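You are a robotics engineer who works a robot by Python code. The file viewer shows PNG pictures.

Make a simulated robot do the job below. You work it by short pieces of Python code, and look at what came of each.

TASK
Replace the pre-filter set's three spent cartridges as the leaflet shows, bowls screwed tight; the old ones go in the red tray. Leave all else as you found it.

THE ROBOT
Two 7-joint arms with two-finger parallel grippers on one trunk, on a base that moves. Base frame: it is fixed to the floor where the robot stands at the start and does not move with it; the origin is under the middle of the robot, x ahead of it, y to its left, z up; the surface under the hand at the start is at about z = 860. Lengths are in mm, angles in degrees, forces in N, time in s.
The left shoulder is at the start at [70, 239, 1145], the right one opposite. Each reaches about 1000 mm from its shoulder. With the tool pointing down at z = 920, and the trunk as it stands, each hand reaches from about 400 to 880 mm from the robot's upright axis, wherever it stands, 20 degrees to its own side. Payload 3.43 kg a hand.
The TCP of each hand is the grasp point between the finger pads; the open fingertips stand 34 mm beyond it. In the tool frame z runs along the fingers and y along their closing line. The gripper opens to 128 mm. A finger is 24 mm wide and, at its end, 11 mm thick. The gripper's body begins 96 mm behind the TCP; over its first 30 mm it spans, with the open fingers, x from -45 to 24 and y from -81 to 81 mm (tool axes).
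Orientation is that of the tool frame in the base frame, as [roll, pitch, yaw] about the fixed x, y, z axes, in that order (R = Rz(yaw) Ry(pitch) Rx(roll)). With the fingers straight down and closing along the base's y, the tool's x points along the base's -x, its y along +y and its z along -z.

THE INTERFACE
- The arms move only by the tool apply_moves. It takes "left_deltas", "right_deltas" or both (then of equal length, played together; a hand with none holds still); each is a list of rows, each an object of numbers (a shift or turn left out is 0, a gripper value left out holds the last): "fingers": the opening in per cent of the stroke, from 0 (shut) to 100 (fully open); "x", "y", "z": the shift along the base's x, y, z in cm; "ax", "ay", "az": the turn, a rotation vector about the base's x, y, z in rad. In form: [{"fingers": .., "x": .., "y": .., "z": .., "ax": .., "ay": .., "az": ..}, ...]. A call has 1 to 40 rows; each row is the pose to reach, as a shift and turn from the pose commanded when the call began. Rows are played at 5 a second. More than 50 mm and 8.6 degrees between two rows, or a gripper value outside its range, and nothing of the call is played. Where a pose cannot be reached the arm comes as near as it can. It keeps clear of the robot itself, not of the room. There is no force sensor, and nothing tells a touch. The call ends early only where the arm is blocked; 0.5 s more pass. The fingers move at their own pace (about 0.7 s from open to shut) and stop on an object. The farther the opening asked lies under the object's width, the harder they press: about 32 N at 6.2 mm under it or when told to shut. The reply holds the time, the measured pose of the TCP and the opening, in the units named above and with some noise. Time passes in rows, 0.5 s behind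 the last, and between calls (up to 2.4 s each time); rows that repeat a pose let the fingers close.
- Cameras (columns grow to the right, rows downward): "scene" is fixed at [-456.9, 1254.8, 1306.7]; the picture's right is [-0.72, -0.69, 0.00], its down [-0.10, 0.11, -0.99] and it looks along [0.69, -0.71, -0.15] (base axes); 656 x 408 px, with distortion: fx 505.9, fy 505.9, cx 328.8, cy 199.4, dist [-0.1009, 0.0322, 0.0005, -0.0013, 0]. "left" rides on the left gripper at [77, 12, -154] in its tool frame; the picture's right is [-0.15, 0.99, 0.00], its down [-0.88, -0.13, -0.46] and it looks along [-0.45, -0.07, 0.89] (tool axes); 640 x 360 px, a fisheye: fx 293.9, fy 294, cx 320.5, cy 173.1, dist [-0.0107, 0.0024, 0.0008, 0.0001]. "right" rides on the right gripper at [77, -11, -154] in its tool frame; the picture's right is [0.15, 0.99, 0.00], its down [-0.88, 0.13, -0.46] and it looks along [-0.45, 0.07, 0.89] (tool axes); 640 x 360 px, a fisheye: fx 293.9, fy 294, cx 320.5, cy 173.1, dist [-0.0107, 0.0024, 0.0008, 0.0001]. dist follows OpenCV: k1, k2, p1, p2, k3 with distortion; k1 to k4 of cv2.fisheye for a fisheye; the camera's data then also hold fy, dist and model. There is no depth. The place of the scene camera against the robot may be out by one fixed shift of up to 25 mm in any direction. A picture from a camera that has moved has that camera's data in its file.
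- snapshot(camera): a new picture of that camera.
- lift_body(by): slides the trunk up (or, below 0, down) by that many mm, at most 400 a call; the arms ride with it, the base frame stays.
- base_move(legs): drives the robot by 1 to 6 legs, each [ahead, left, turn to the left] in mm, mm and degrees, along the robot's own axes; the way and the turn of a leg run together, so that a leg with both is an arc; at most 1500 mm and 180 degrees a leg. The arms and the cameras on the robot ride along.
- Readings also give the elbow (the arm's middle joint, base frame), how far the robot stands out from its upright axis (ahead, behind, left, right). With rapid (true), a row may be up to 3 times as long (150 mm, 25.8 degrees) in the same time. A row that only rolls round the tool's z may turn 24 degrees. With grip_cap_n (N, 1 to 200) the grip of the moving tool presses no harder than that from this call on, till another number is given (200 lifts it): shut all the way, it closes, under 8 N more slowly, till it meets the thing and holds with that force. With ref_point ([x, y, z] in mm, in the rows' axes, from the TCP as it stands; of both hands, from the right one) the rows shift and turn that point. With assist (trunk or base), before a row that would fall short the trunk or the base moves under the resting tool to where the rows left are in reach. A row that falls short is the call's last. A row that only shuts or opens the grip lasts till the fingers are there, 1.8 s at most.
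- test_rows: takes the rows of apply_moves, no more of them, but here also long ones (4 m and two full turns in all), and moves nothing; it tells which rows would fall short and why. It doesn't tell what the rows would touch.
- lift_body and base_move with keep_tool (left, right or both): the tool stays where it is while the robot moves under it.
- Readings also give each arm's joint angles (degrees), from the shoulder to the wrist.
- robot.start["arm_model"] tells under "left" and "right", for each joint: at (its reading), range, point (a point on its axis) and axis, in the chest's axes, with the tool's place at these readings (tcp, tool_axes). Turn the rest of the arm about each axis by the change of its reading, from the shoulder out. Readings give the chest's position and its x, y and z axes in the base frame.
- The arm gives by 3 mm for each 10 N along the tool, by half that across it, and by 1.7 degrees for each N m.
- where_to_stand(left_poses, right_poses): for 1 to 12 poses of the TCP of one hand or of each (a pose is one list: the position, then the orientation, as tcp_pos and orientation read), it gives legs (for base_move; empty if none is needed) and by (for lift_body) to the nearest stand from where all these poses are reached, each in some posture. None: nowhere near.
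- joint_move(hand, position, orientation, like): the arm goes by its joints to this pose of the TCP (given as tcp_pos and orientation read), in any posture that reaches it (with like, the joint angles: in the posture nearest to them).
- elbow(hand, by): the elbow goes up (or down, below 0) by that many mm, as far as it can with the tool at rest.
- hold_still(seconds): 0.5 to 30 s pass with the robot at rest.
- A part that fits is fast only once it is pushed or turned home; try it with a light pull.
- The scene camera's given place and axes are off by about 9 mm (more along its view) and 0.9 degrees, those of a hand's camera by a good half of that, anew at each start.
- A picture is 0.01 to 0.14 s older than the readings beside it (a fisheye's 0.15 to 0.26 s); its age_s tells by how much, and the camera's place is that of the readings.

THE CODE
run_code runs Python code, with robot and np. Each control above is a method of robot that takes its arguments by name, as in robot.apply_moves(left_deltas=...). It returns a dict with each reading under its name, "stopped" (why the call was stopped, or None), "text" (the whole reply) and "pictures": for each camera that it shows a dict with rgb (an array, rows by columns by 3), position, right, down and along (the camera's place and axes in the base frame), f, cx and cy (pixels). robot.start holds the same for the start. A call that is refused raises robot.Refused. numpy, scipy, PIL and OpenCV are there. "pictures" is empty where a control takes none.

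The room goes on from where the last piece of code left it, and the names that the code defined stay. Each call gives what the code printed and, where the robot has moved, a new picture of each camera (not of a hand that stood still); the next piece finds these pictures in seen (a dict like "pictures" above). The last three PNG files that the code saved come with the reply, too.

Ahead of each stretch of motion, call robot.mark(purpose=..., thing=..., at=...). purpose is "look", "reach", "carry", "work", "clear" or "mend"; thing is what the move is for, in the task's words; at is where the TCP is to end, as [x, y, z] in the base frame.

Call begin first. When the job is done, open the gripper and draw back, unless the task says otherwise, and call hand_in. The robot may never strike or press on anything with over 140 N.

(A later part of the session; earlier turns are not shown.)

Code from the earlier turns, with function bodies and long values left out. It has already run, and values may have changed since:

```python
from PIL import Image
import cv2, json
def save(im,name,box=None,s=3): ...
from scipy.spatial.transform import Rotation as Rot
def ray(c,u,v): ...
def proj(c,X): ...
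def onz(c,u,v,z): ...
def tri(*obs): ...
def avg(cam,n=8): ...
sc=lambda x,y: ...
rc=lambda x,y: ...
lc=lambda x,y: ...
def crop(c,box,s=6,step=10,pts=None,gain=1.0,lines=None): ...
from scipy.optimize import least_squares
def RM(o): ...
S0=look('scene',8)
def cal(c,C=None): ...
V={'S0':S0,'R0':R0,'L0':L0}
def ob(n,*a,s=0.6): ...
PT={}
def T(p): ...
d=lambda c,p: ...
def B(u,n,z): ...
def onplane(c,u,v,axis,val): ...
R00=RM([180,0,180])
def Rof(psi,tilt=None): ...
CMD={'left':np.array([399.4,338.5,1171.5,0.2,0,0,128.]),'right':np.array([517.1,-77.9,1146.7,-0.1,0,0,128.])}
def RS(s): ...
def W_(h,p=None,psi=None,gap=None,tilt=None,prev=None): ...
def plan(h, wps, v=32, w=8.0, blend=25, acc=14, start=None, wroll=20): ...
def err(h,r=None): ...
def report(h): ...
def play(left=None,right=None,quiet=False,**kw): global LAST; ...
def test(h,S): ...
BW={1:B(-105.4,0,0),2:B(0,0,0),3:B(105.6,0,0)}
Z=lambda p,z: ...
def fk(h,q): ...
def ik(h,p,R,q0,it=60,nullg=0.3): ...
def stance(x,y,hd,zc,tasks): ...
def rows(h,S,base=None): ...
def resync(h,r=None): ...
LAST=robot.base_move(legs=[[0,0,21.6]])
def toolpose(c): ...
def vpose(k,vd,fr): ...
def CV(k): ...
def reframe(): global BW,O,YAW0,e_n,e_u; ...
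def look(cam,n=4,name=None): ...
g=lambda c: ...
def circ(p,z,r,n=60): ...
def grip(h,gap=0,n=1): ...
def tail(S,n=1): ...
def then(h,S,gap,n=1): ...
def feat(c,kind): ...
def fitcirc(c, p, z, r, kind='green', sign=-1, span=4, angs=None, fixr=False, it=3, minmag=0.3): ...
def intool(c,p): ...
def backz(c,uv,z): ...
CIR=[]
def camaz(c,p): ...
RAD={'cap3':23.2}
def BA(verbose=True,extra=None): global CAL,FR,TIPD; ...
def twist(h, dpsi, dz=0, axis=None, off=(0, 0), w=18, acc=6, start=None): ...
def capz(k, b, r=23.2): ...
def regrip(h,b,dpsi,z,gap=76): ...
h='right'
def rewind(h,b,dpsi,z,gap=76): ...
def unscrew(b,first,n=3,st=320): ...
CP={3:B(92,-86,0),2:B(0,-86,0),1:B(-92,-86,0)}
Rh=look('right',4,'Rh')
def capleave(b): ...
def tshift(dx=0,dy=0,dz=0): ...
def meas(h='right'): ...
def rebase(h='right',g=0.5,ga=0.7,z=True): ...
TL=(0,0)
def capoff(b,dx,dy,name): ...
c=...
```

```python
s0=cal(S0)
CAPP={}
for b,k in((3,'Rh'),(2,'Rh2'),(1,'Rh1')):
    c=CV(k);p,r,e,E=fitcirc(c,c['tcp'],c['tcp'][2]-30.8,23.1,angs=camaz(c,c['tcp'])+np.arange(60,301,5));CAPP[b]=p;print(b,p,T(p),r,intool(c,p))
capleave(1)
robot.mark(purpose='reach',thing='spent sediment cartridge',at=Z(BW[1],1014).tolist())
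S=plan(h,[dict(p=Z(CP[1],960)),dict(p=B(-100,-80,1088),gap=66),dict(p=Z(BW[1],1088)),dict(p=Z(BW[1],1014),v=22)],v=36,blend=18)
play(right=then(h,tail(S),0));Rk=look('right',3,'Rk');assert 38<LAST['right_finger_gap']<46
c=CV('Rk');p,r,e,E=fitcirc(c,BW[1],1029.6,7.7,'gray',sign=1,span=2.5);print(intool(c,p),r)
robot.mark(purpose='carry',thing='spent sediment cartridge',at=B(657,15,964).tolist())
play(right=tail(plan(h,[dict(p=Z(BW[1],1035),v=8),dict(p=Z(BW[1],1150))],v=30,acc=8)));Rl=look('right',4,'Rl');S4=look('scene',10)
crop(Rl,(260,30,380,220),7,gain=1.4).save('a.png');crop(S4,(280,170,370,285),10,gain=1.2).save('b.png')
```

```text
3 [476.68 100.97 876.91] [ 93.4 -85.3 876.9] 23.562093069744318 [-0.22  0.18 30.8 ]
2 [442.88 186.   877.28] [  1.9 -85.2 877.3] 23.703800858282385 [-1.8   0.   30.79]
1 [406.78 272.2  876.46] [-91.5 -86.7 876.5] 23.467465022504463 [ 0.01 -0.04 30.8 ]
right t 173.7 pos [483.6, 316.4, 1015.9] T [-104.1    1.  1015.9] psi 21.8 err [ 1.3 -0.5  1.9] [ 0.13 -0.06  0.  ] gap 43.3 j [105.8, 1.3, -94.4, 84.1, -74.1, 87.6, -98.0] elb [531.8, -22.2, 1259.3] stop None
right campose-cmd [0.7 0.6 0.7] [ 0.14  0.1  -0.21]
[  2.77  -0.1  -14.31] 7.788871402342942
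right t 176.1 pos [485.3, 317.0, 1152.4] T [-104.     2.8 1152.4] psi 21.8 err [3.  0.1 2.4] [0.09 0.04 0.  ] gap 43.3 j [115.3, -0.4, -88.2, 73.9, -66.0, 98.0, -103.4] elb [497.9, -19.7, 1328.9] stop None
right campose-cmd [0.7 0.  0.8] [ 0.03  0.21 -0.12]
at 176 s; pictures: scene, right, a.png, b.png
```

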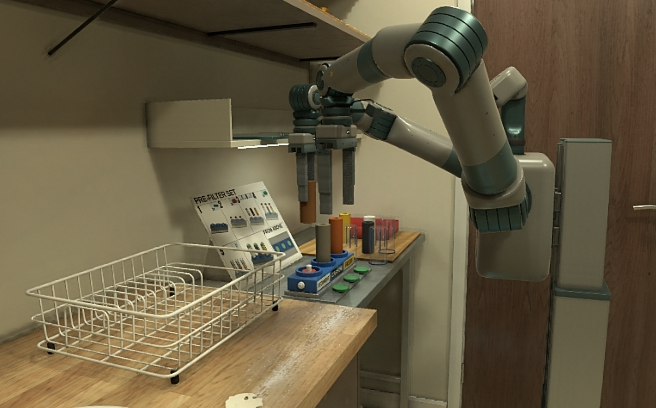

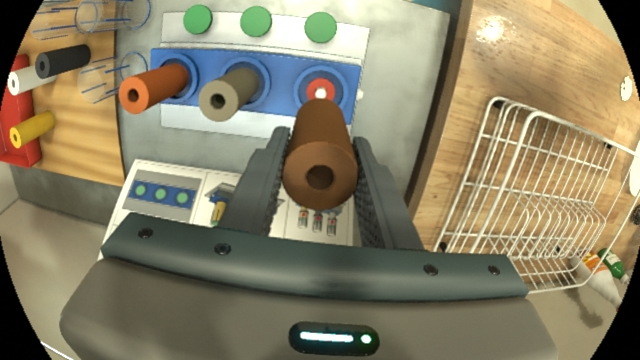

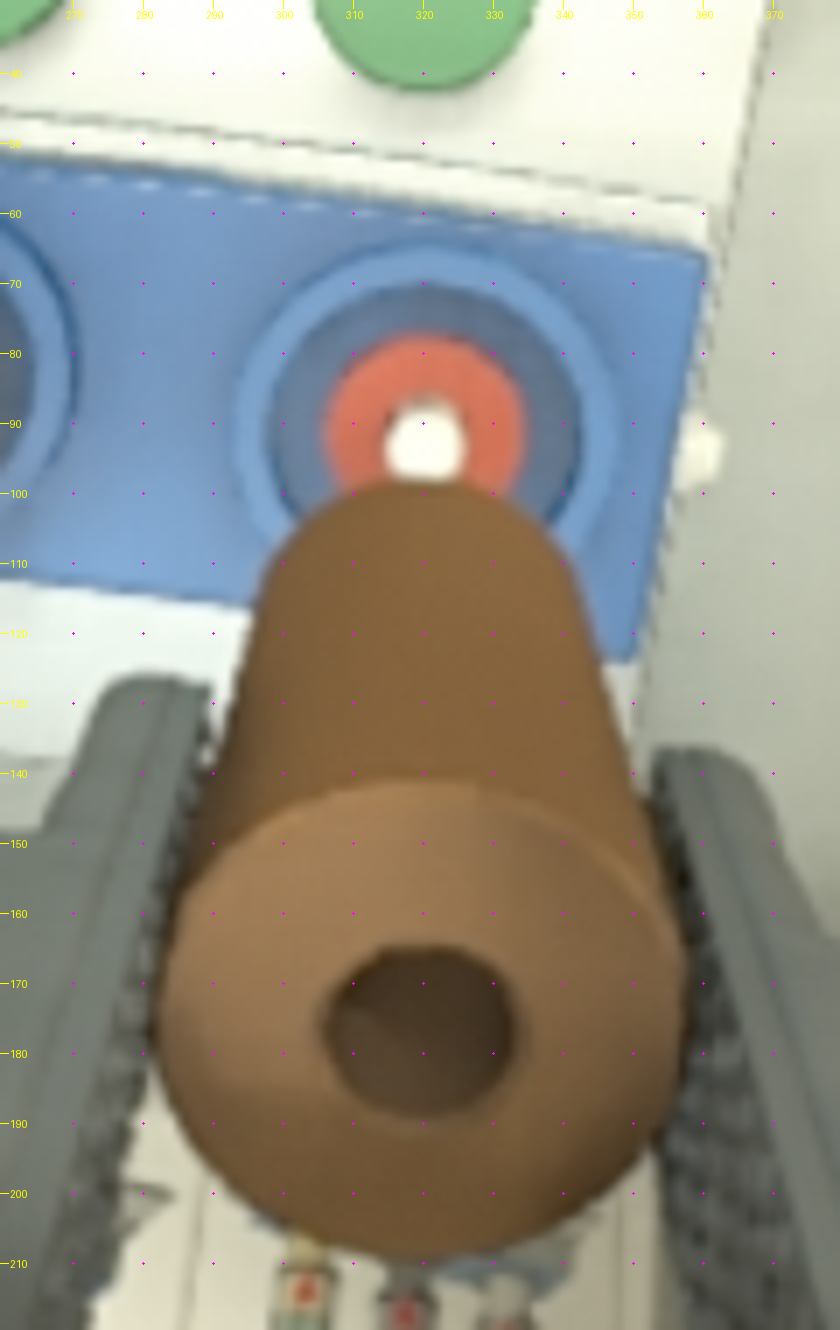

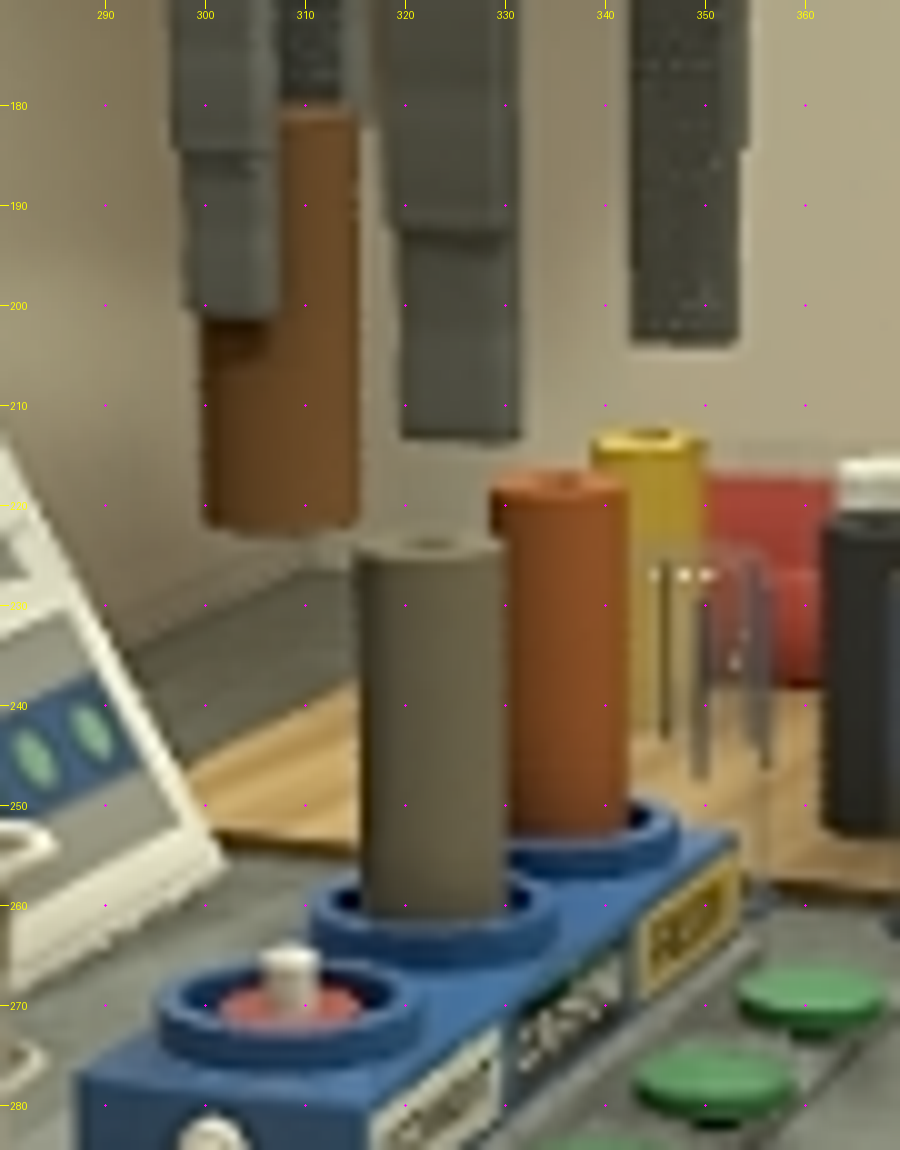

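```python
for k,b in(('Ri',3),('Rj',3),('Rj',2),('Rl',2),('Rl',3)):
    c=CV(k);print(k,b,[T(fitcirc(c,BW[b],z,7.7,'gray',sign=1,span=3)[0]) for z in(1029.6,1027)])
c=CV('Rl');print('seal',T(fitcirc(c,BW[1],917,19,'red',sign=-1,span=3,angs=camaz(c,BW[1])+np.arange(-110,111,5))[0]))
print([(z,proj(s0,Z(BW[1],z)).round(1)) for z in(940,935,930,917,1050,1055)])
TR={1:B(657,15,0),2:B(581,45,0),3:B(581,-12,0)}
rebase(g=0.5)
S=plan(h,[dict(p=B(200,0,1150),tilt=TL),dict(p=Z(TR[1],1105)),dict(p=Z(TR[1],980),v=36),dict(p=Z(TR[1],962),v=8)],v=46,blend=28)
test(h,S);play(right=tail(S));Rm=look('right',4,'Rm');print(T(LAST['right_elbow']))
```

```text
Ri 3 [array([ 102.9,   -1.1, 1029.6]), array([ 104.1,   -0.1, 1027. ])]
Rj 3 [array([ 102. ,   -1.2, 1029.6]), array([ 104.6,   -0.2, 1027. ])]
Rj 2 [array([  -1.5,   -1.3, 1029.6]), array([  -0.2,   -0.2, 1027. ])]
Rl 2 [array([   0.1,   -0.1, 1029.6]), array([   0.9,    0.6, 1027. ])]
Rl 3 [array([ 104.9,   -0.2, 1029.6]), array([ 106.8,    0.5, 1027. ])]
seal [-105.1    0.5  917. ]
[(940, array([308.4, 262.8])), (935, array([308.4, 264.5])), (930, array([308.5, 266.3])), (917, array([308.6, 270.9])), (1050, array([307.7, 223.2])), (1055, array([307.7, 221.4]))]
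rebase [1.84 0.03 1.58] [ 0.06  0.12 -0.06]
right hand would fall short: row 19, 20, 21, 22, 23, 24, 25 (row 19: joint 6, 7 at its end (1 is at the shoulder); short by 33.0 mm and 0.0 degrees; another posture of the arm reaches the last pose; with assist the robot looks for a place from which the rows are in reach)
right t 181.4 pos [763.0, -350.6, 1107.7] T [ 619.    13.2 1107.7] psi 21.8 err [-15.8  34.7 145.7] [ 0.2  -0.24 -0.4 ] gap 43.3 j [103.8, 65.6, -77.5, 73.0, -91.9, 115.3, -171.9] elb [479.0, -472.9, 1204.2] stop None
right campose-cmd [-15.8  34.9 144.2] [ 0.15 -0.08 -0.47]
[ 627.2 -295.9 1204.2]
at 181 s; pictures: scene, right
```

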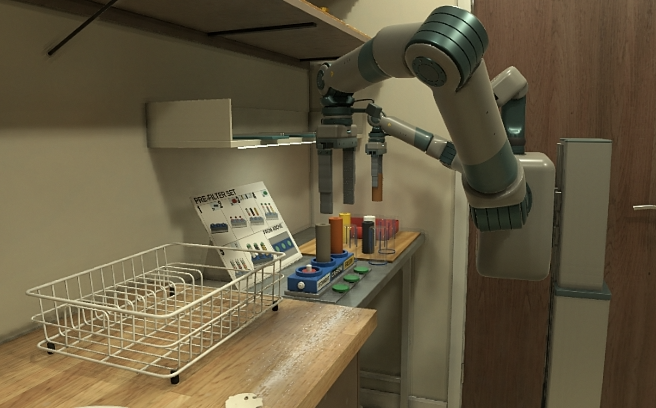

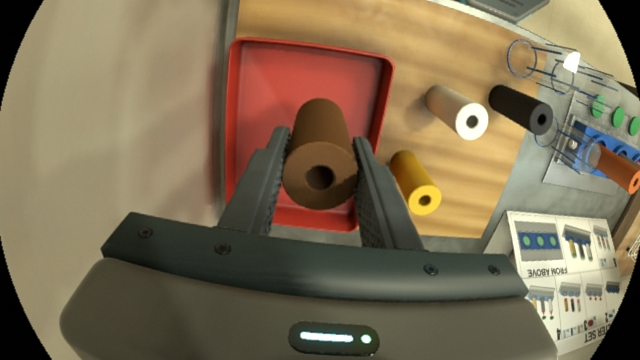

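```python
print(LAST['text'])
print(S[15:20])
def ok(h,S):
    S=np.array(S)
    if len(S)>40: S=S[np.linspace(0,len(S)-1,40).round().astype(int)]
    t=robot.test_rows(**{h+'_deltas':rows(h,S)})['text']
    if 'every row is in reach' not in t: print(t);return False
    return True
resync(h);t,R=meas();CMD[h][:3]=t;print(CMD[h])
for psi in(10,-5,-20):
    print(psi,ok(h,plan(h,[dict(p=B(650,15,1040),psi=psi,tilt=TL),dict(p=B(650,15,962))],v=30)))
```

```text
t: 181.4
left_tcp_pos: [246.2, 460.4, 1170.5]
left_orientation: [180.0, -0.1, -158.1]
left_finger_gap: 127.9
left_joint angles: [-8.4, 129.9, 31.5, 123.2, 133.2, -83.1, 44.9]
left_elbow: [-80.2, 569.6, 1426.6]
right_tcp_pos: [763.0, -350.6, 1107.7]
right_orientation: [179.9, 0.3, -158.6]
right_finger_gap: 43.3
right_joint angles: [103.8, 65.6, -77.5, 73.0, -91.9, 115.3, -171.9]
right_elbow: [479.0, -472.9, 1204.2]
right hand out of reach, approached as far as the arm can: row 19 (row 19: joint 6, 7 at its end (1 is at the shoulder); short by 33.0 mm and 0.0 degrees)
right joints allow a turn about the tool's z of: [340.0, 0.0]
trunk travel left (down, up): [-625.0, 315.0]
robot x, y, heading: [-1.2, -0.6, 22.0]
stands out: [625.0, 299.0, 644.0, 691.0]
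chest position: [3.7, -0.4, 1144.2]
chest axes: [[0.928, 0.3725, -0.0029], [-0.3725, 0.928, 0.0007], [0.003, 0.0005, 1.0]]
[[ 725.78 -264.12 1118.01   21.8     0.      0.      0.  ]
 [ 743.41 -304.39 1113.69   21.8     0.      0.      0.  ]
 [ 761.05 -344.67 1109.36   21.8     0.      0.      0.  ]
 [ 776.7  -380.42 1096.58   21.8     0.      0.      0.  ]
 [ 778.81 -385.25 1061.93   21.8     0.      0.      0.  ]]
[ 763.02 -350.47 1106.95   21.4     0.2    -0.24    0.  ]
10 True
-5 True
-20 True
at 181 s; pictures: scene
```

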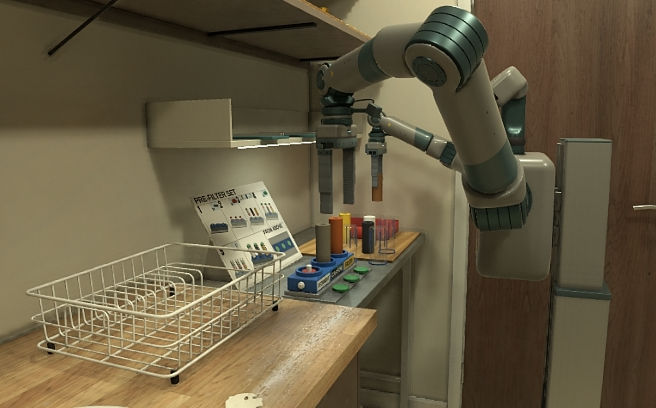

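```python
z0=ok(h,[CMD[h].copy()]);print('zero row in reach',z0)
TR={1:B(645,20,0),2:B(575,48,0),3:B(575,-11,0)}
S=plan(h,[dict(p=B(632,18,1050),psi=10,tilt=TL),dict(p=B(645,20,1010)),dict(p=Z(TR[1],985))],v=26,blend=20)
if z0 and ok(h,S):
    play(right=S);print(T(LAST['right_elbow']))
    if np.abs(err(h)[0]).max()<4:
        rebase(g=0.5);play(right=tail(plan(h,[dict(p=Z(TR[1],962.5),tilt=TL)],v=9,acc=5)));Rm=look('right',4,'Rm')
```

```text
zero row in reach True
right t 183.2 pos [779.2, -373.1, 985.6] T [645.9  19.9 985.6] psi 10.0 err [ 0.2 -0.8  0.6] [-0.2  -0.03  0.  ] gap 43.3 j [95.3, 69.7, -84.5, 74.6, -91.4, 100.4, -163.4] elb [465.7, -492.0, 1163.8] stop None
[ 640.  -315.4 1163.8]
rebase [-1.14 -1.48 -0.05] [-0.22 -0.06  0.  ]
right t 184.5 pos [780.0, -373.1, 966.4] T [646.2  20.6 966.4] psi 10.0 err [ 1.  -0.8  3.9] [ 0.12 -0.08  0.  ] gap 43.3 j [93.2, 70.0, -84.6, 74.7, -91.2, 98.2, -163.5] elb [465.0, -492.7, 1155.8] stop None
right campose-cmd [ 0.4 -2.9  3.3] [ 0.16  0.01 -0.12]
at 185 s; pictures: scene, right
```

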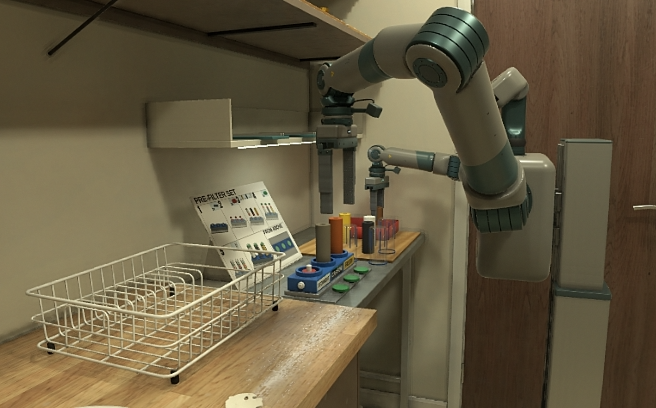

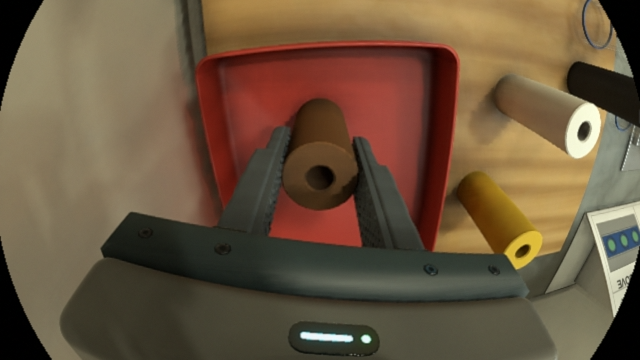

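```python
def old_out(b,name,frm):
    robot.mark(purpose='clear',thing='spent cartridge',at=Z(CMD[h],1040).tolist())
    play(right=np.array([W_(h,Z(CMD[h],965),gap=58)]),quiet=True)
    robot.mark(purpose='reach',thing='spent '+name+' cartridge',at=Z(BW[b],1014).tolist())
    S=plan(h,[dict(p=Z(CMD[h],1040),v=28),dict(p=B(470,5,1085),psi=16,gap=66),dict(p=Z(BW[b],1088),psi=21.8),dict(p=Z(BW[b],1014),v=22)],v=46,blend=20)
    assert ok(h,S)
    play(right=then(h,tail(S),0));Rk=look('right',3,'Rk%d'%b);assert 38<LAST['right_finger_gap']<46
    c=CV('Rk%d'%b);p,r,e,E=fitcirc(c,BW[b],1027,7.7,'gray',sign=1,span=2.5);print(intool(c,p),r)
    robot.mark(purpose='carry',thing='spent '+name+' cartridge',at=Z(TR[b],966).tolist())
def to_tray(b,zl):
    S=plan(h,[dict(p=Z(BW[b],1035),v=8),dict(p=Z(BW[b],zl),v=30),dict(p=B(330,5,zl-10),psi=19),dict(p=Z(TR[b],1110),psi=13),dict(p=Z(TR[b],985),v=34),dict(p=Z(TR[b],964),v=8)],v=46,blend=20,acc=11)
    return S
old_out(2,'carbon',1)
S=plan(h,[dict(p=Z(BW[2],1035),v=8),dict(p=Z(BW[2],1150))],v=30,acc=8)
play(right=S);Rl2=look('right',4,'Rl2');S4=look('scene',10)
crop(Rl2,(260,30,380,220),5,gain=1.4).save('a.png');crop(S4,(280,170,370,285),8,gain=1.2).save('b.png')
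```

```text
right t 192.0 pos [523.1, 219.1, 1014.8] T [   0.9    1.6 1014.8] psi 21.8 err [ 1.8 -0.3  0.8] [ 0.19  0.07 -0.1 ] gap 43.4 j [103.2, 15.5, -91.2, 97.0, -77.3, 90.4, -98.3] elb [565.0, -120.3, 1239.7] stop None
right campose-cmd [-0.1 -1.2  0.4] [ 0.23  0.13 -0.15]
[  0.5    0.07 -12.39] 7.908685252989442
right t 194.3 pos [522.8, 218.7, 1152.7] T [   1.2    1.2 1152.7] psi 21.8 err [ 1.5 -0.7  2.7] [-0.04  0.09  0.  ] gap 43.4 j [113.3, 13.5, -85.3, 87.4, -67.6, 100.6, -102.9] elb [537.7, -110.7, 1317.6] stop None
right campose-cmd [-0.2 -1.7  0.7] [-0.17  0.11 -0.04]
at 194 s; pictures: scene, right, a.png, b.png
```

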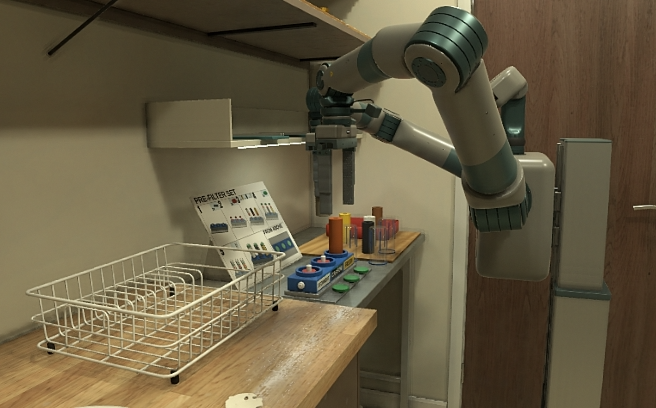

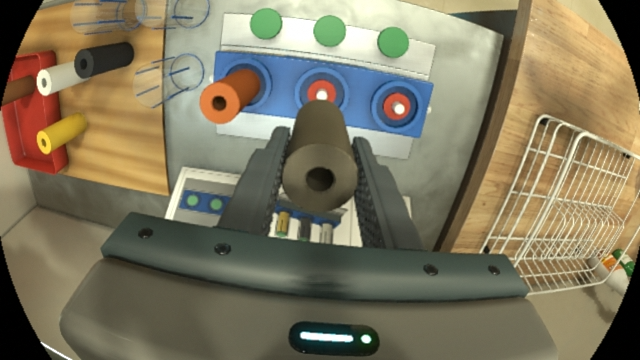

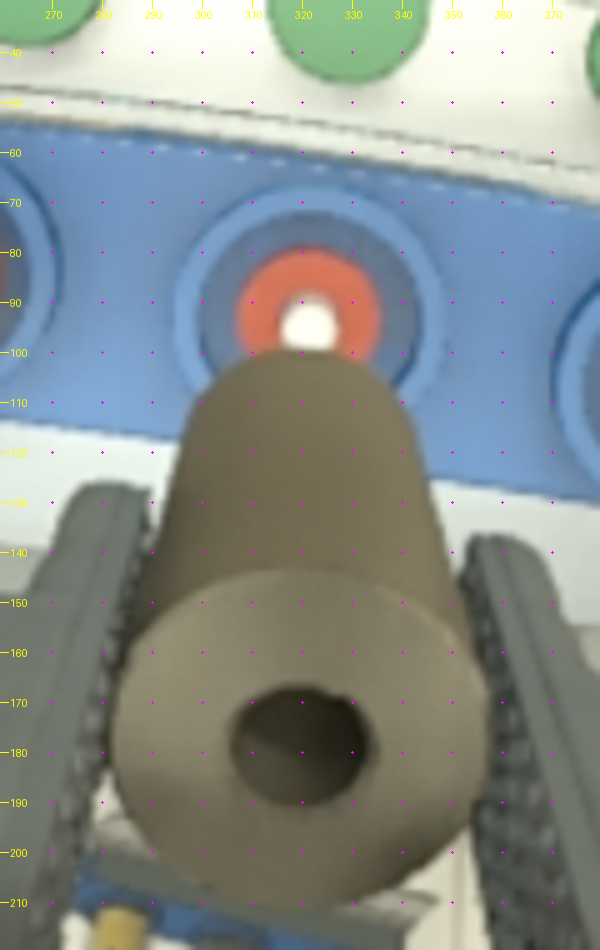

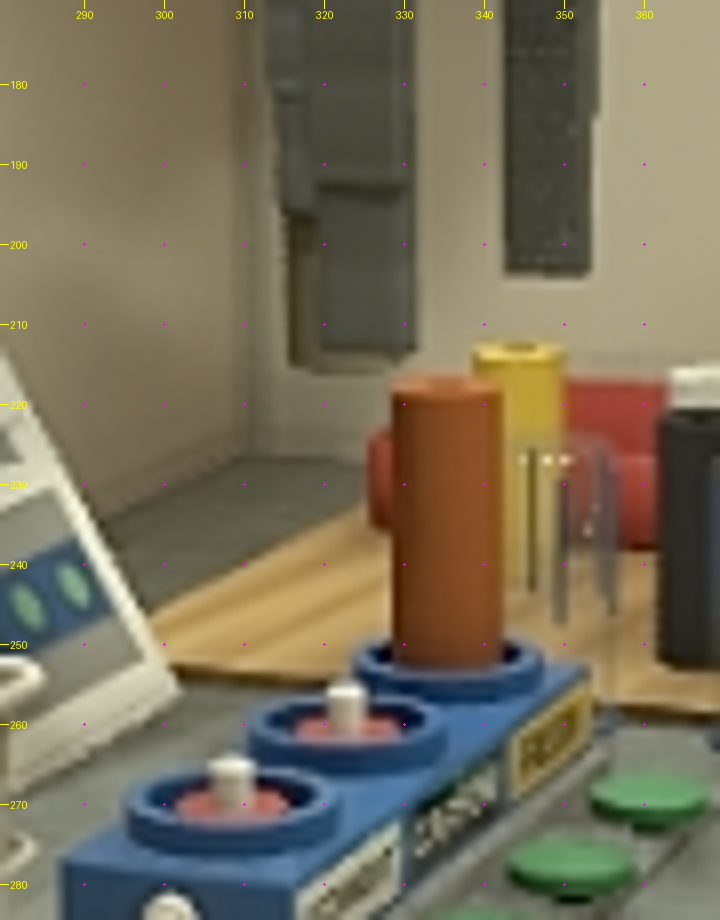

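```python
rebase(g=0.5)
def to_tray(b,zl):
    return plan(h,[dict(p=B(200,5,zl),tilt=TL),dict(p=Z(TR[b],1112),psi=13),dict(p=Z(TR[b],985),v=34),dict(p=Z(TR[b],963.8),v=8)],v=46,blend=22,acc=12)
S=to_tray(2,1148);assert ok(h,S);play(right=tail(S));Rm=look('right',4,'Rm2')
```

```text
rebase [ 0.64 -1.16  1.68] [-0.11  0.1  -0.02]
right t 198.8 pos [780.1, -299.4, 966.1] T [577.7  48.  966.1] psi 13.0 err [ 1.  -2.5  2.3] [ 0.12 -0.07  0.3 ] gap 43.4 j [103.9, 65.3, -101.4, 79.1, -84.6, 92.1, -158.0] elb [485.5, -467.2, 1187.7] stop None
right campose-cmd [-0.3 -2.4  0.7] [0.1  0.04 0.18]
at 199 s; pictures: scene, right
```

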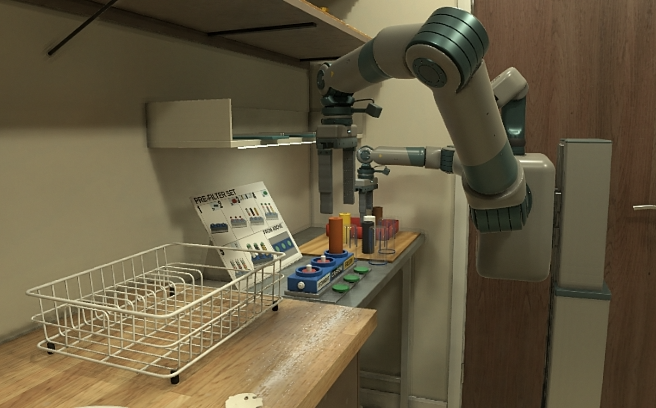

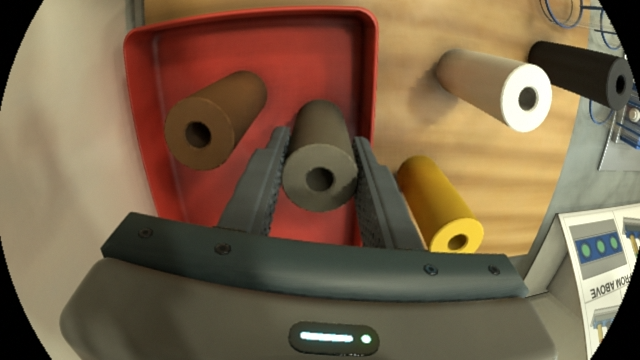

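```python
def old_out(b,name):
    robot.mark(purpose='clear',thing='spent cartridge',at=Z(CMD[h],1040).tolist())
    play(right=np.array([W_(h,Z(CMD[h],964.5),gap=55)]),quiet=True)
    robot.mark(purpose='reach',thing='spent '+name+' cartridge',at=Z(BW[b],1014).tolist())
    S=plan(h,[dict(p=Z(CMD[h],1042),v=28),dict(p=B(440,15,1080),psi=17,gap=66),dict(p=Z(BW[b],1088),psi=21.8),dict(p=Z(BW[b],1014),v=22)],v=46,blend=18)
    assert ok(h,S)
    play(right=then(h,tail(S),0));Rk=look('right',3,'Rk%d'%b);assert 38<LAST['right_finger_gap']<46
    c=CV('Rk%d'%b);p,r,e,E=fitcirc(c,BW[b],1027,7.7,'gray',sign=1,span=2.5);print(intool(c,p),r)
    robot.mark(purpose='carry',thing='spent '+name+' cartridge',at=Z(TR[b],966).tolist())
old_out(3,'resin')
S=plan(h,[dict(p=Z(BW[3],1035),v=8),dict(p=Z(BW[3],1122))],v=30,acc=8)
play(right=S);Rl3=look('right',4,'Rl3');S4=look('scene',10)
crop(Rl3,(260,30,380,220),5,gain=1.4).save('a.png');crop(S4,(280,170,370,285),8,gain=1.2).save('b.png')
```

```text
right t 206.3 pos [561.3, 122.8, 1015.1] T [ 104.5    1.4 1015.1] psi 21.8 err [1.1 1.  1.1] [ 0.04 -0.09  0.2 ] gap 43.6 j [106.3, 28.3, -95.3, 104.8, -75.9, 88.9, -104.4] elb [568.0, -219.7, 1249.9] stop None
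right campose-cmd [-0.6  1.  -1.2] [-0.06 -0.09  0.07]
[  1.15  -0.17 -13.07] 7.914048471852816
right t 208.5 pos [562.1, 120.9, 1122.3] T [ 106.6    1.4 1122.3] psi 21.8 err [ 1.9 -0.9  0.3] [0.09 0.04 0.2 ] gap 43.6 j [113.9, 27.2, -90.4, 98.3, -67.5, 97.0, -107.7] elb [550.6, -216.0, 1303.5] stop None
right campose-cmd [-0.2 -1.3 -1.3] [0.09 0.05 0.09]
at 208 s; pictures: scene, right, a.png, b.png
```

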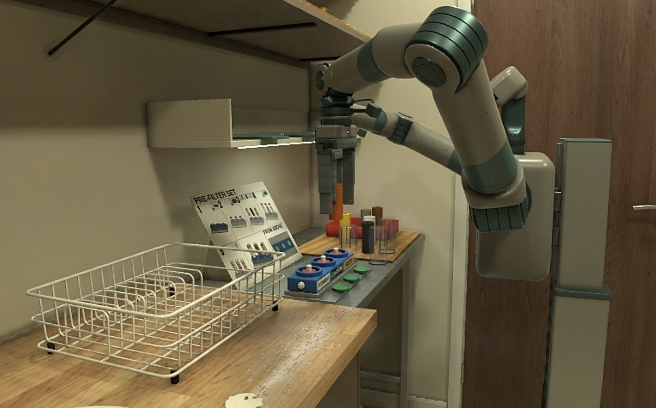

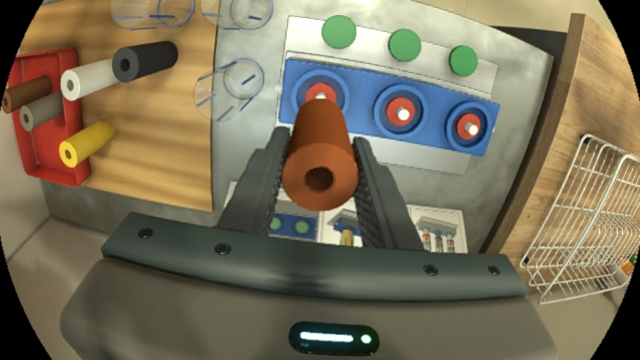

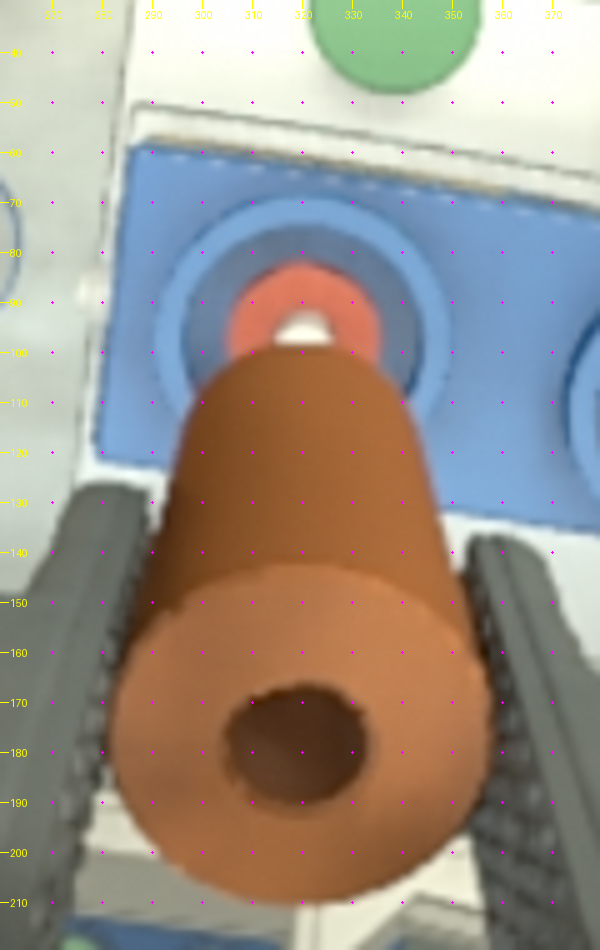

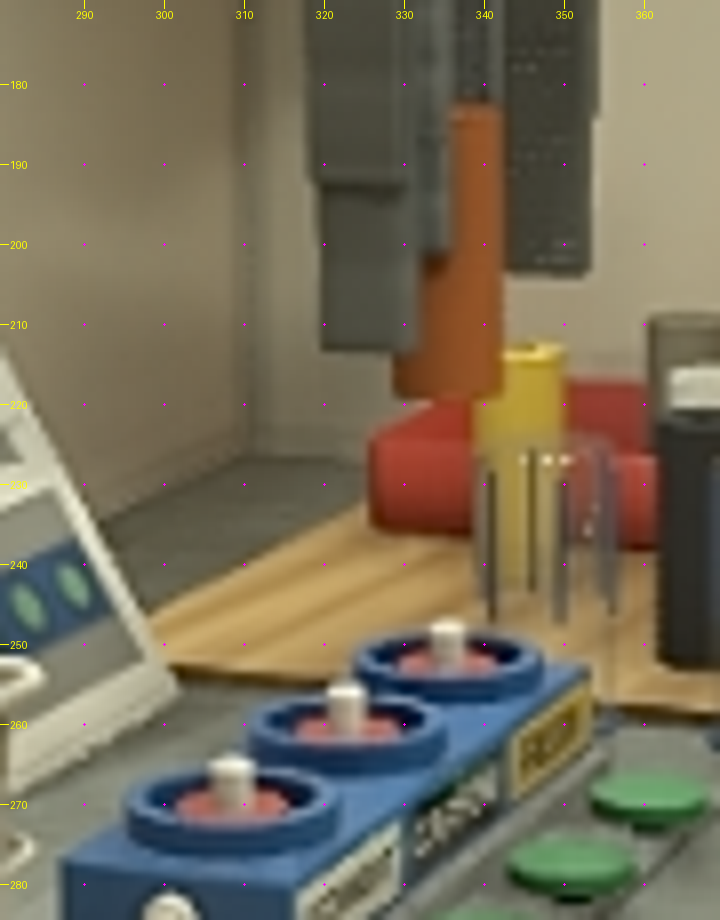

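```python
TR[3]=B(574,-11,0)
S=plan(h,[dict(p=Z(TR[3],1110),psi=13),dict(p=Z(TR[3],985),v=34),dict(p=Z(TR[3],963.5),v=8)],v=46,blend=22,acc=12)
assert ok(h,S);play(right=tail(S));Rm=look('right',4,'Rm3')
for k in('Rm','Rm2','Rm3'):
    c=CV(k)
    for nm in('white','yellow'):
        try: p,r,e,E=fitcirc(c,PT[nm],974.8,7.7,'gray',sign=1,span=3);print(k,nm,T(p),round(r,2),round(e,2))
        except Exception as ex: print(k,nm,'-')
```

```text
right t 212.6 pos [724.1, -320.7, 966.6] T [576.8 -11.9 966.6] psi 13.0 err [ 0.2 -2.9  3.1] [ 0.05 -0.19  0.1 ] gap 43.6 j [103.1, 73.4, -98.2, 91.8, -86.3, 93.9, -152.9] elb [443.3, -514.2, 1177.0] stop None
right campose-cmd [-1.  -3.2  2.5] [ 0.14 -0.07 -0.06]
Rm white [450.6  -5.6 974.8] 7.57 0.1
Rm yellow [479.  102.6 974.8] 7.6 0.19
Rm2 white [450.5  -6.2 974.8] 7.53 0.01
Rm2 yellow [478.  100.9 974.8] 7.67 0.1
Rm3 white [450.1  -6.7 974.8] 7.66 0.09
Rm3 yellow [479.2 105.  974.8] 8.42 0.23
at 213 s; pictures: scene, right
```

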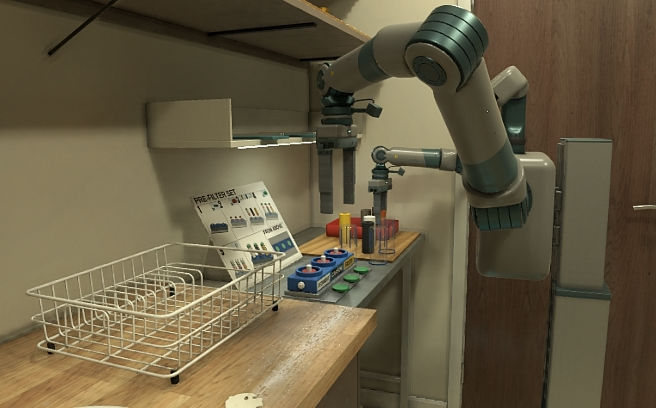

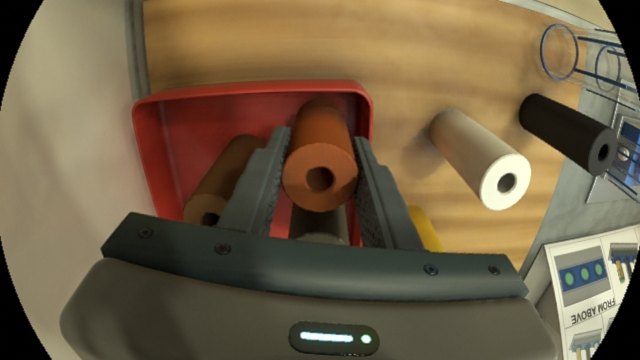

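```python
NEW={1:B(450,-6.5,0),2:B(344,-32.7,0),3:B(478.7,101.3,0)}
robot.mark(purpose='clear',thing='spent resin cartridge',at=Z(CMD[h],1040).tolist())
play(right=np.array([W_(h,Z(CMD[h],964.8),gap=55)]),quiet=True)
rebase(g=0.7,z=False)
robot.mark(purpose='reach',thing='new white sediment cartridge',at=Z(NEW[1],950).tolist())
S=plan(h,[dict(p=Z(CMD[h],1042),v=28),dict(p=Z(NEW[1],1042),psi=21.8,gap=66,tilt=TL),dict(p=Z(NEW[1],949.5),v=24)],v=36,blend=18)
assert ok(h,S);play(right=tail(S));Rn=look('right',4,'Rn')
def hole(k,p,z,r=7.7,span=3.5):
    c=CV(k);q,rr,e,E=fitcirc(c,p,z,r,'gray',sign=1,span=span);t=intool(c,q);print(k,'hole',T(q),'tool',t,'r',round(rr,2),round(e,2));return t
t=hole('Rn',NEW[1],974.8)
```

```text
rebase [ 0.59 -0.64 -1.35] [ 0.12 -0.02  0.02]
right t 217.1 pos [681.1, -201.2, 949.2] T [449.8  -7.5 949.2] psi 21.8 err [-1.  -0.2 -0.3] [-0.09 -0.04 -0.1 ] gap 65.5 j [100.5, 66.5, -97.6, 104.3, -85.5, 90.9, -142.4] elb [480.0, -474.9, 1181.6] stop None
right campose-cmd [-1.8 -0.1 -1.2] [-0.08  0.16 -0.19]
Rn hole [449.6  -7.2 974.8] tool [ -0.66   0.05 -26.07] r 8.64 0.12
at 217 s; pictures: scene, right
```

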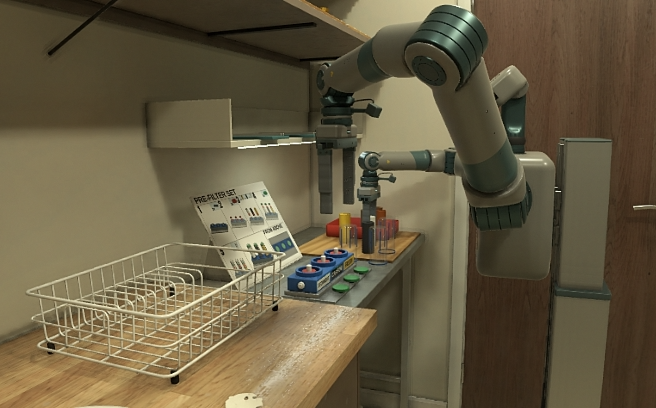

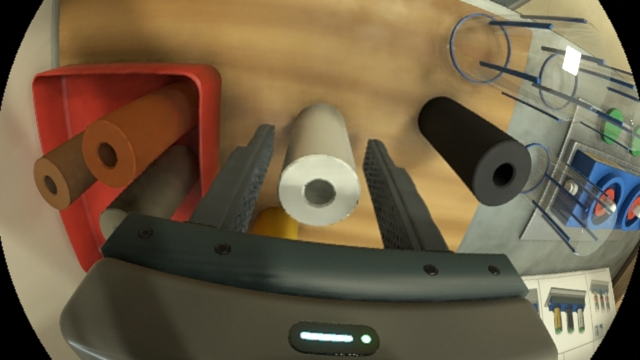

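```python
def collar(k,b,z=923,show=None):
    c=CV(k);q,rr,e,E=fitcirc(c,BW[b],z,29,'gray',sign=1,span=3,angs=camaz(c,BW[b])+np.arange(-100,101,4));t=intool(c,q);print(k,'collar',T(q),'tool',t,'r',round(rr,2),round(e,2));return t,E
def cart(k,ztop,L=110):
    # held cartridge: centre of its top face and of its lower end in the tool frame
    c=dict(CV(k));Rt=c['R'];t0=c['tcp'];Q=R00@Rt.T
    for a in('right','down','along'): c[a]=Q@c[a]
    c['position']=Q@(c['position']-t0);c['tcp']=np.zeros(3);c['R']=R00
    q,rr,e,E=fitcirc(c,[0,0],ztop,21.7,'gray',sign=0,span=2,angs=180+np.arange(100,261,4),fixr=True);top=intool(c,q)
    q,rr,e2,E2=fitcirc(c,q,ztop-L,21.7,'gray',sign=0,span=2,angs=180+np.arange(-65,66,3),fixr=True);bot=intool(c,q)
    print(k,'top',top,round(e,2),'bottom',bot,round(e2,2));return top,bot,np.concatenate([proj(c,E),proj(c,E2)])
for k,b,zt in(('Rk',1,11.7),('Rk2',2,12.4),('Rk3',3,13)): collar(k,b);cart(k,zt)
play(right=np.array([W_(h,gap=0)]));assert 40<LAST['right_finger_gap']<46
robot.mark(purpose='carry',thing='new white sediment cartridge',at=Z(BW[1],1001).tolist())
S=plan(h,[dict(p=Z(CMD[h],1100),v=30),dict(p=B(60,0,1100)),dict(p=Z(BW[1],1080)),dict(p=Z(BW[1],1029),v=20)],v=46,blend=25,acc=12)
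assert ok(h,S);play(right=tail(S));Ro=look('right',5,'Ro');t,E=collar('Ro',1);top,bot,uv=cart('Ro',26.1)
crop(Ro,(265,60,375,235),7,pts=np.concatenate([proj(CV('Ro'),E),uv])).save('a.png');S4=look('scene',10);crop(S4,(285,235,335,285),14).save('b.png')
```

```text
Rk collar [-104.4    0.1  923. ] tool [ 0.87 -0.52 92.29] r 30.16 0.11
Rk top [  0.86   0.14 -11.7 ] 0.05 bottom [ 0.78  0.21 98.3 ] 0.21
Rk2 collar [  1.4  -0.  923. ] tool [ 0.51 -0.79 91.6 ] r 30.08 0.09
Rk2 top [ -0.07   0.08 -12.4 ] 0.1 bottom [-0.09 -0.05 97.6 ] 0.11
Rk3 collar [105.3  -0.6 923. ] tool [ 1.36 -1.05 90.93] r 30.03 0.09
Rk3 top [  0.87   0.09 -13.  ] 0.09 bottom [ 1.28  0.13 97.  ] 0.36
right t 218.1 pos [681.2, -201.0, 949.5] T [449.7  -7.3 949.5] psi 21.8 err [-0.9 -0.   0. ] [-0.09 -0.04 -0.1 ] gap 43.1 j [100.5, 66.5, -97.5, 104.2, -85.5, 90.9, -142.4] elb [480.2, -472.5, 1179.4] stop None
right t 223.1 pos [482.8, 318.2, 1029.9] T [-106.1    0.9 1029.9] psi 21.8 err [0.5 1.3 0.9] [-0.07  0.19  0.  ] gap 43.1 j [107.5, 0.9, -94.9, 83.1, -72.1, 87.6, -98.8] elb [526.4, -20.3, 1270.4] stop None
right campose-cmd [-1.5  3.7 -0.9] [-0.04  0.11 -0.08]
Ro collar [-105.     0.6  923. ] tool [ -0.43  -2.58 106.02] r 30.05 0.1
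Ro top [  0.24   0.12 -26.1 ] 0.22 bottom [-0.45 -0.01 83.9 ] 0.11
at 223 s; pictures: scene, right, a.png, b.png
```

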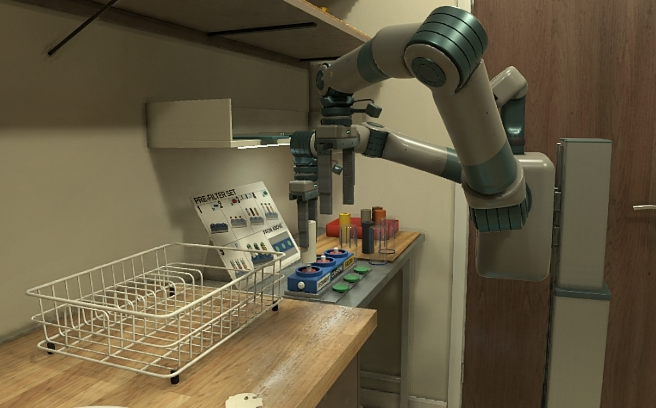

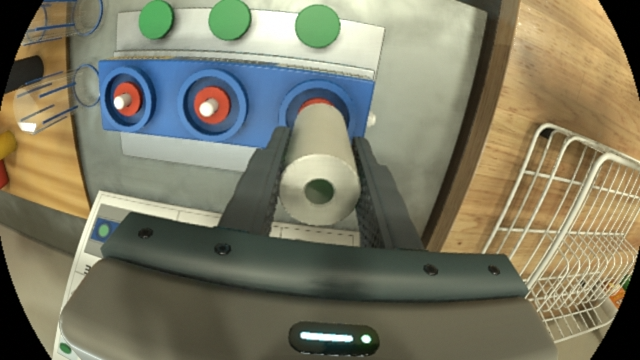

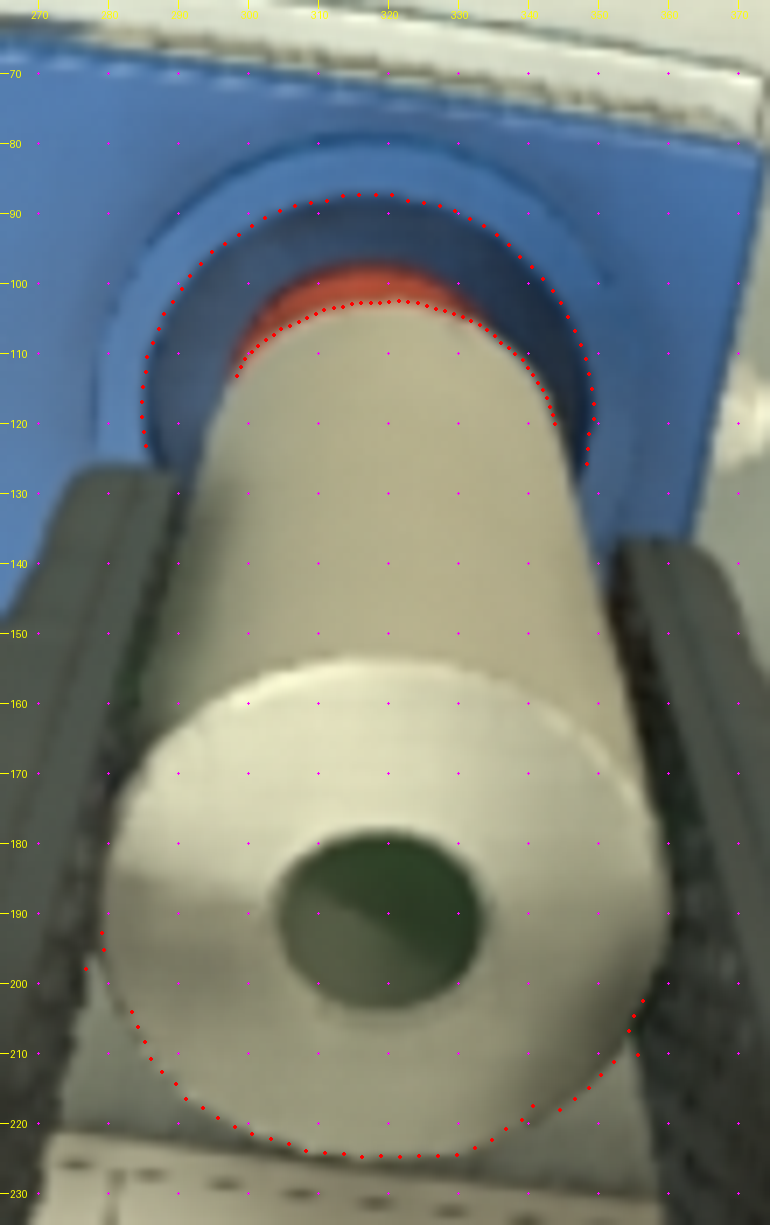

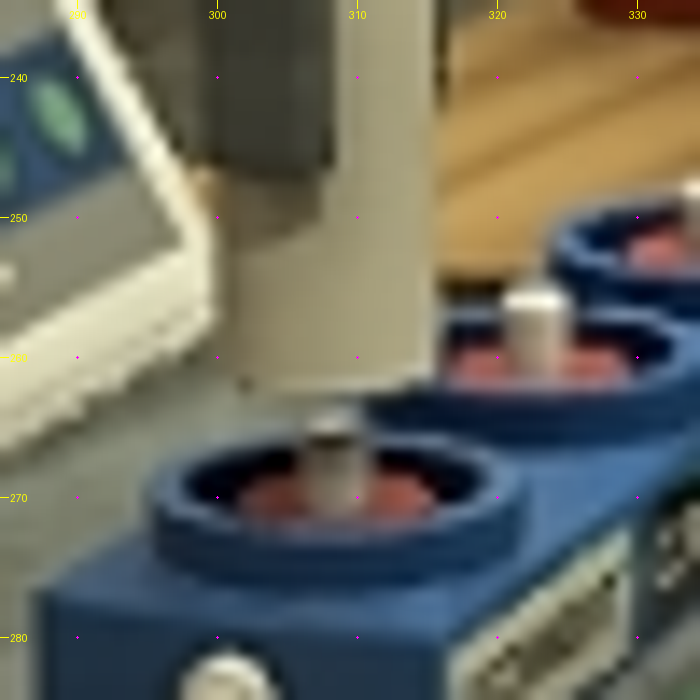

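```python
p=tshift(-0.1,-2.1)
robot.mark(purpose='work',thing='new white sediment cartridge',at=Z(p,1000).tolist())
play(right=tail(plan(h,[dict(p=Z(p,1024)),dict(p=Z(p,996))],v=7,acc=4,blend=2)));Rp=look('right',5,'Rp');t,E=collar('Rp',1);top,bot,uv=cart('Rp',26.1)
S4=look('scene',10);crop(S4,(285,215,335,285),12,pts=[proj(s0,Z(BW[1],z)) for z in(1027,1035)]).save('b.png')
```

```text
right t 224.9 pos [485.3, 317.7, 1003.1] T [-104.7    3.  1003.1] psi 21.8 err [2.1 2.7 7.1] [ 0.06  0.13 -0.  ] gap 43.1 j [105.3, 1.3, -96.1, 84.3, -74.1, 85.8, -98.3] elb [530.9, -21.2, 1255.2] stop None
right campose-cmd [-1.3  2.2  5.7] [ 0.01  0.27 -0.17]
Rp collar [-105.4    1.1  923. ] tool [ 0.09  0.14 79.39] r 30.1 0.1
Rp top [  0.35   0.4  -26.1 ] 0.29 bottom [-0.48 -0.05 83.9 ] 0.11
at 225 s; pictures: scene, right, b.png
```

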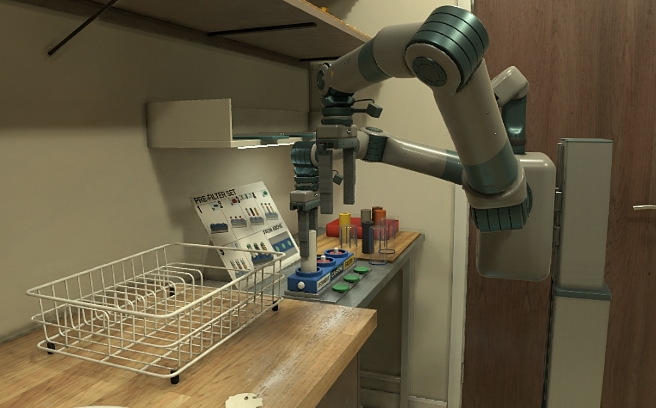

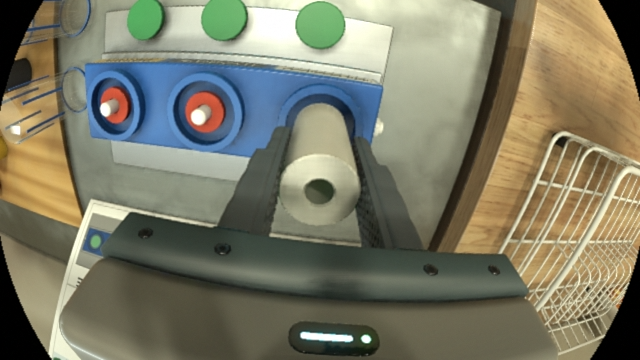

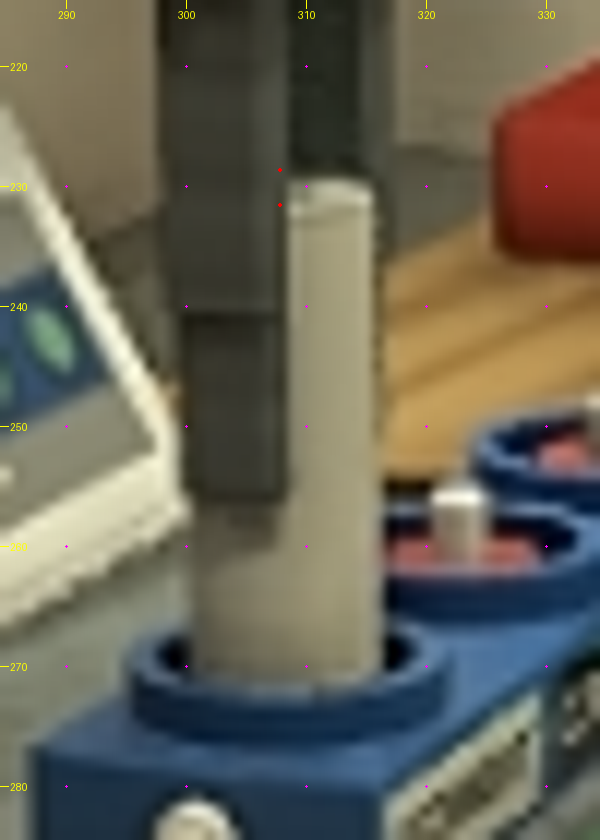

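```python
def relpose(k0,k1,regions=None):
    # camera shift between two near views, from tracked points on the set (known heights)
    c0=CV(k0);g0=cv2.GaussianBlur(cv2.cvtColor(V[k0]['rgb'].astype(np.uint8),cv2.COLOR_RGB2GRAY),(0,0),.7);g1=cv2.GaussianBlur(cv2.cvtColor(V[k1]['rgb'].astype(np.uint8),cv2.COLOR_RGB2GRAY),(0,0),.7)
    X=[B(u,n,909.5) for u in(-153.3,153.3) for n in(-42,42)]+[B(u,n,861) for u in(-163.6,163.6) for n in(-99,98.5)]
    for b in(1,2,3): X+=list(circ(BW[b],923,33,9)[:-1])+list(circ(CAPP[b],877,23,7)[:-1])
    X=np.array(X);uv=proj(c0,X);m=(uv[:,0]>25)&(uv[:,0]<615)&(uv[:,1]>8)&(uv[:,1]<200)&~((np.abs(uv[:,0]-320)<60+(uv[:,1]-110)*.7)&(uv[:,1]>92))
    X=X[m];uv=uv[m].astype(np.float32)
    u1,st,e=cv2.calcOpticalFlowPyrLK(g0,g1,uv.reshape(-1,1,2),None,winSize=(17,17),maxLevel=2,criteria=(3,50,.001));u1=u1[:,0];m=st[:,0]>0
    def f(x):
        c=dict(c0);Q=Rot.from_rotvec(np.radians(x[3:])).as_matrix();c['position']=c0['tcp']+x[:3]+Q@(c0['position']-c0['tcp'])
        for a in('right','down','along'): c[a]=Q@c0[a]
        return np.concatenate([(proj(c,X[m])-u1[m]).ravel(),x[3:]*.3])
    s=least_squares(f,np.zeros(6),loss='cauchy',f_scale=.15);print(k0,'->',k1,'shift',s.x[:3],'turn',s.x[3:],'n',m.sum(),'res',np.median(np.abs(s.fun)).round(2));return s.x
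play(right=tail(plan(h,[dict(p=CMD[h][:3]+[0.4,1.0,-4])],v=3,acc=3)));Rq=look('right',5,'Rq');relpose('Rp','Rq');cart('Rq',26.1)
```

```text
right t 225.8 pos [485.4, 317.9, 1003.1] T [-104.8    3.2 1003.1] psi 21.8 err [ 1.8  1.9 11.1] [-0.07  0.19  0.  ] gap 43.1 j [105.2, 1.1, -96.1, 83.9, -74.1, 85.9, -98.5] elb [527.3, -22.7, 1254.5] stop None
right campose-cmd [-1.7  1.4  9.6] [-0.08  0.31 -0.18]
Rp -> Rq shift [ 0.14  0.15 -0.03] turn [-0.09  0.08 -0.01] n 35 res 0.03
Rq top [  0.31   0.4  -26.1 ] 0.22 bottom [-0.47 -0.03 83.9 ] 0.11
at 226 s; pictures: scene
```

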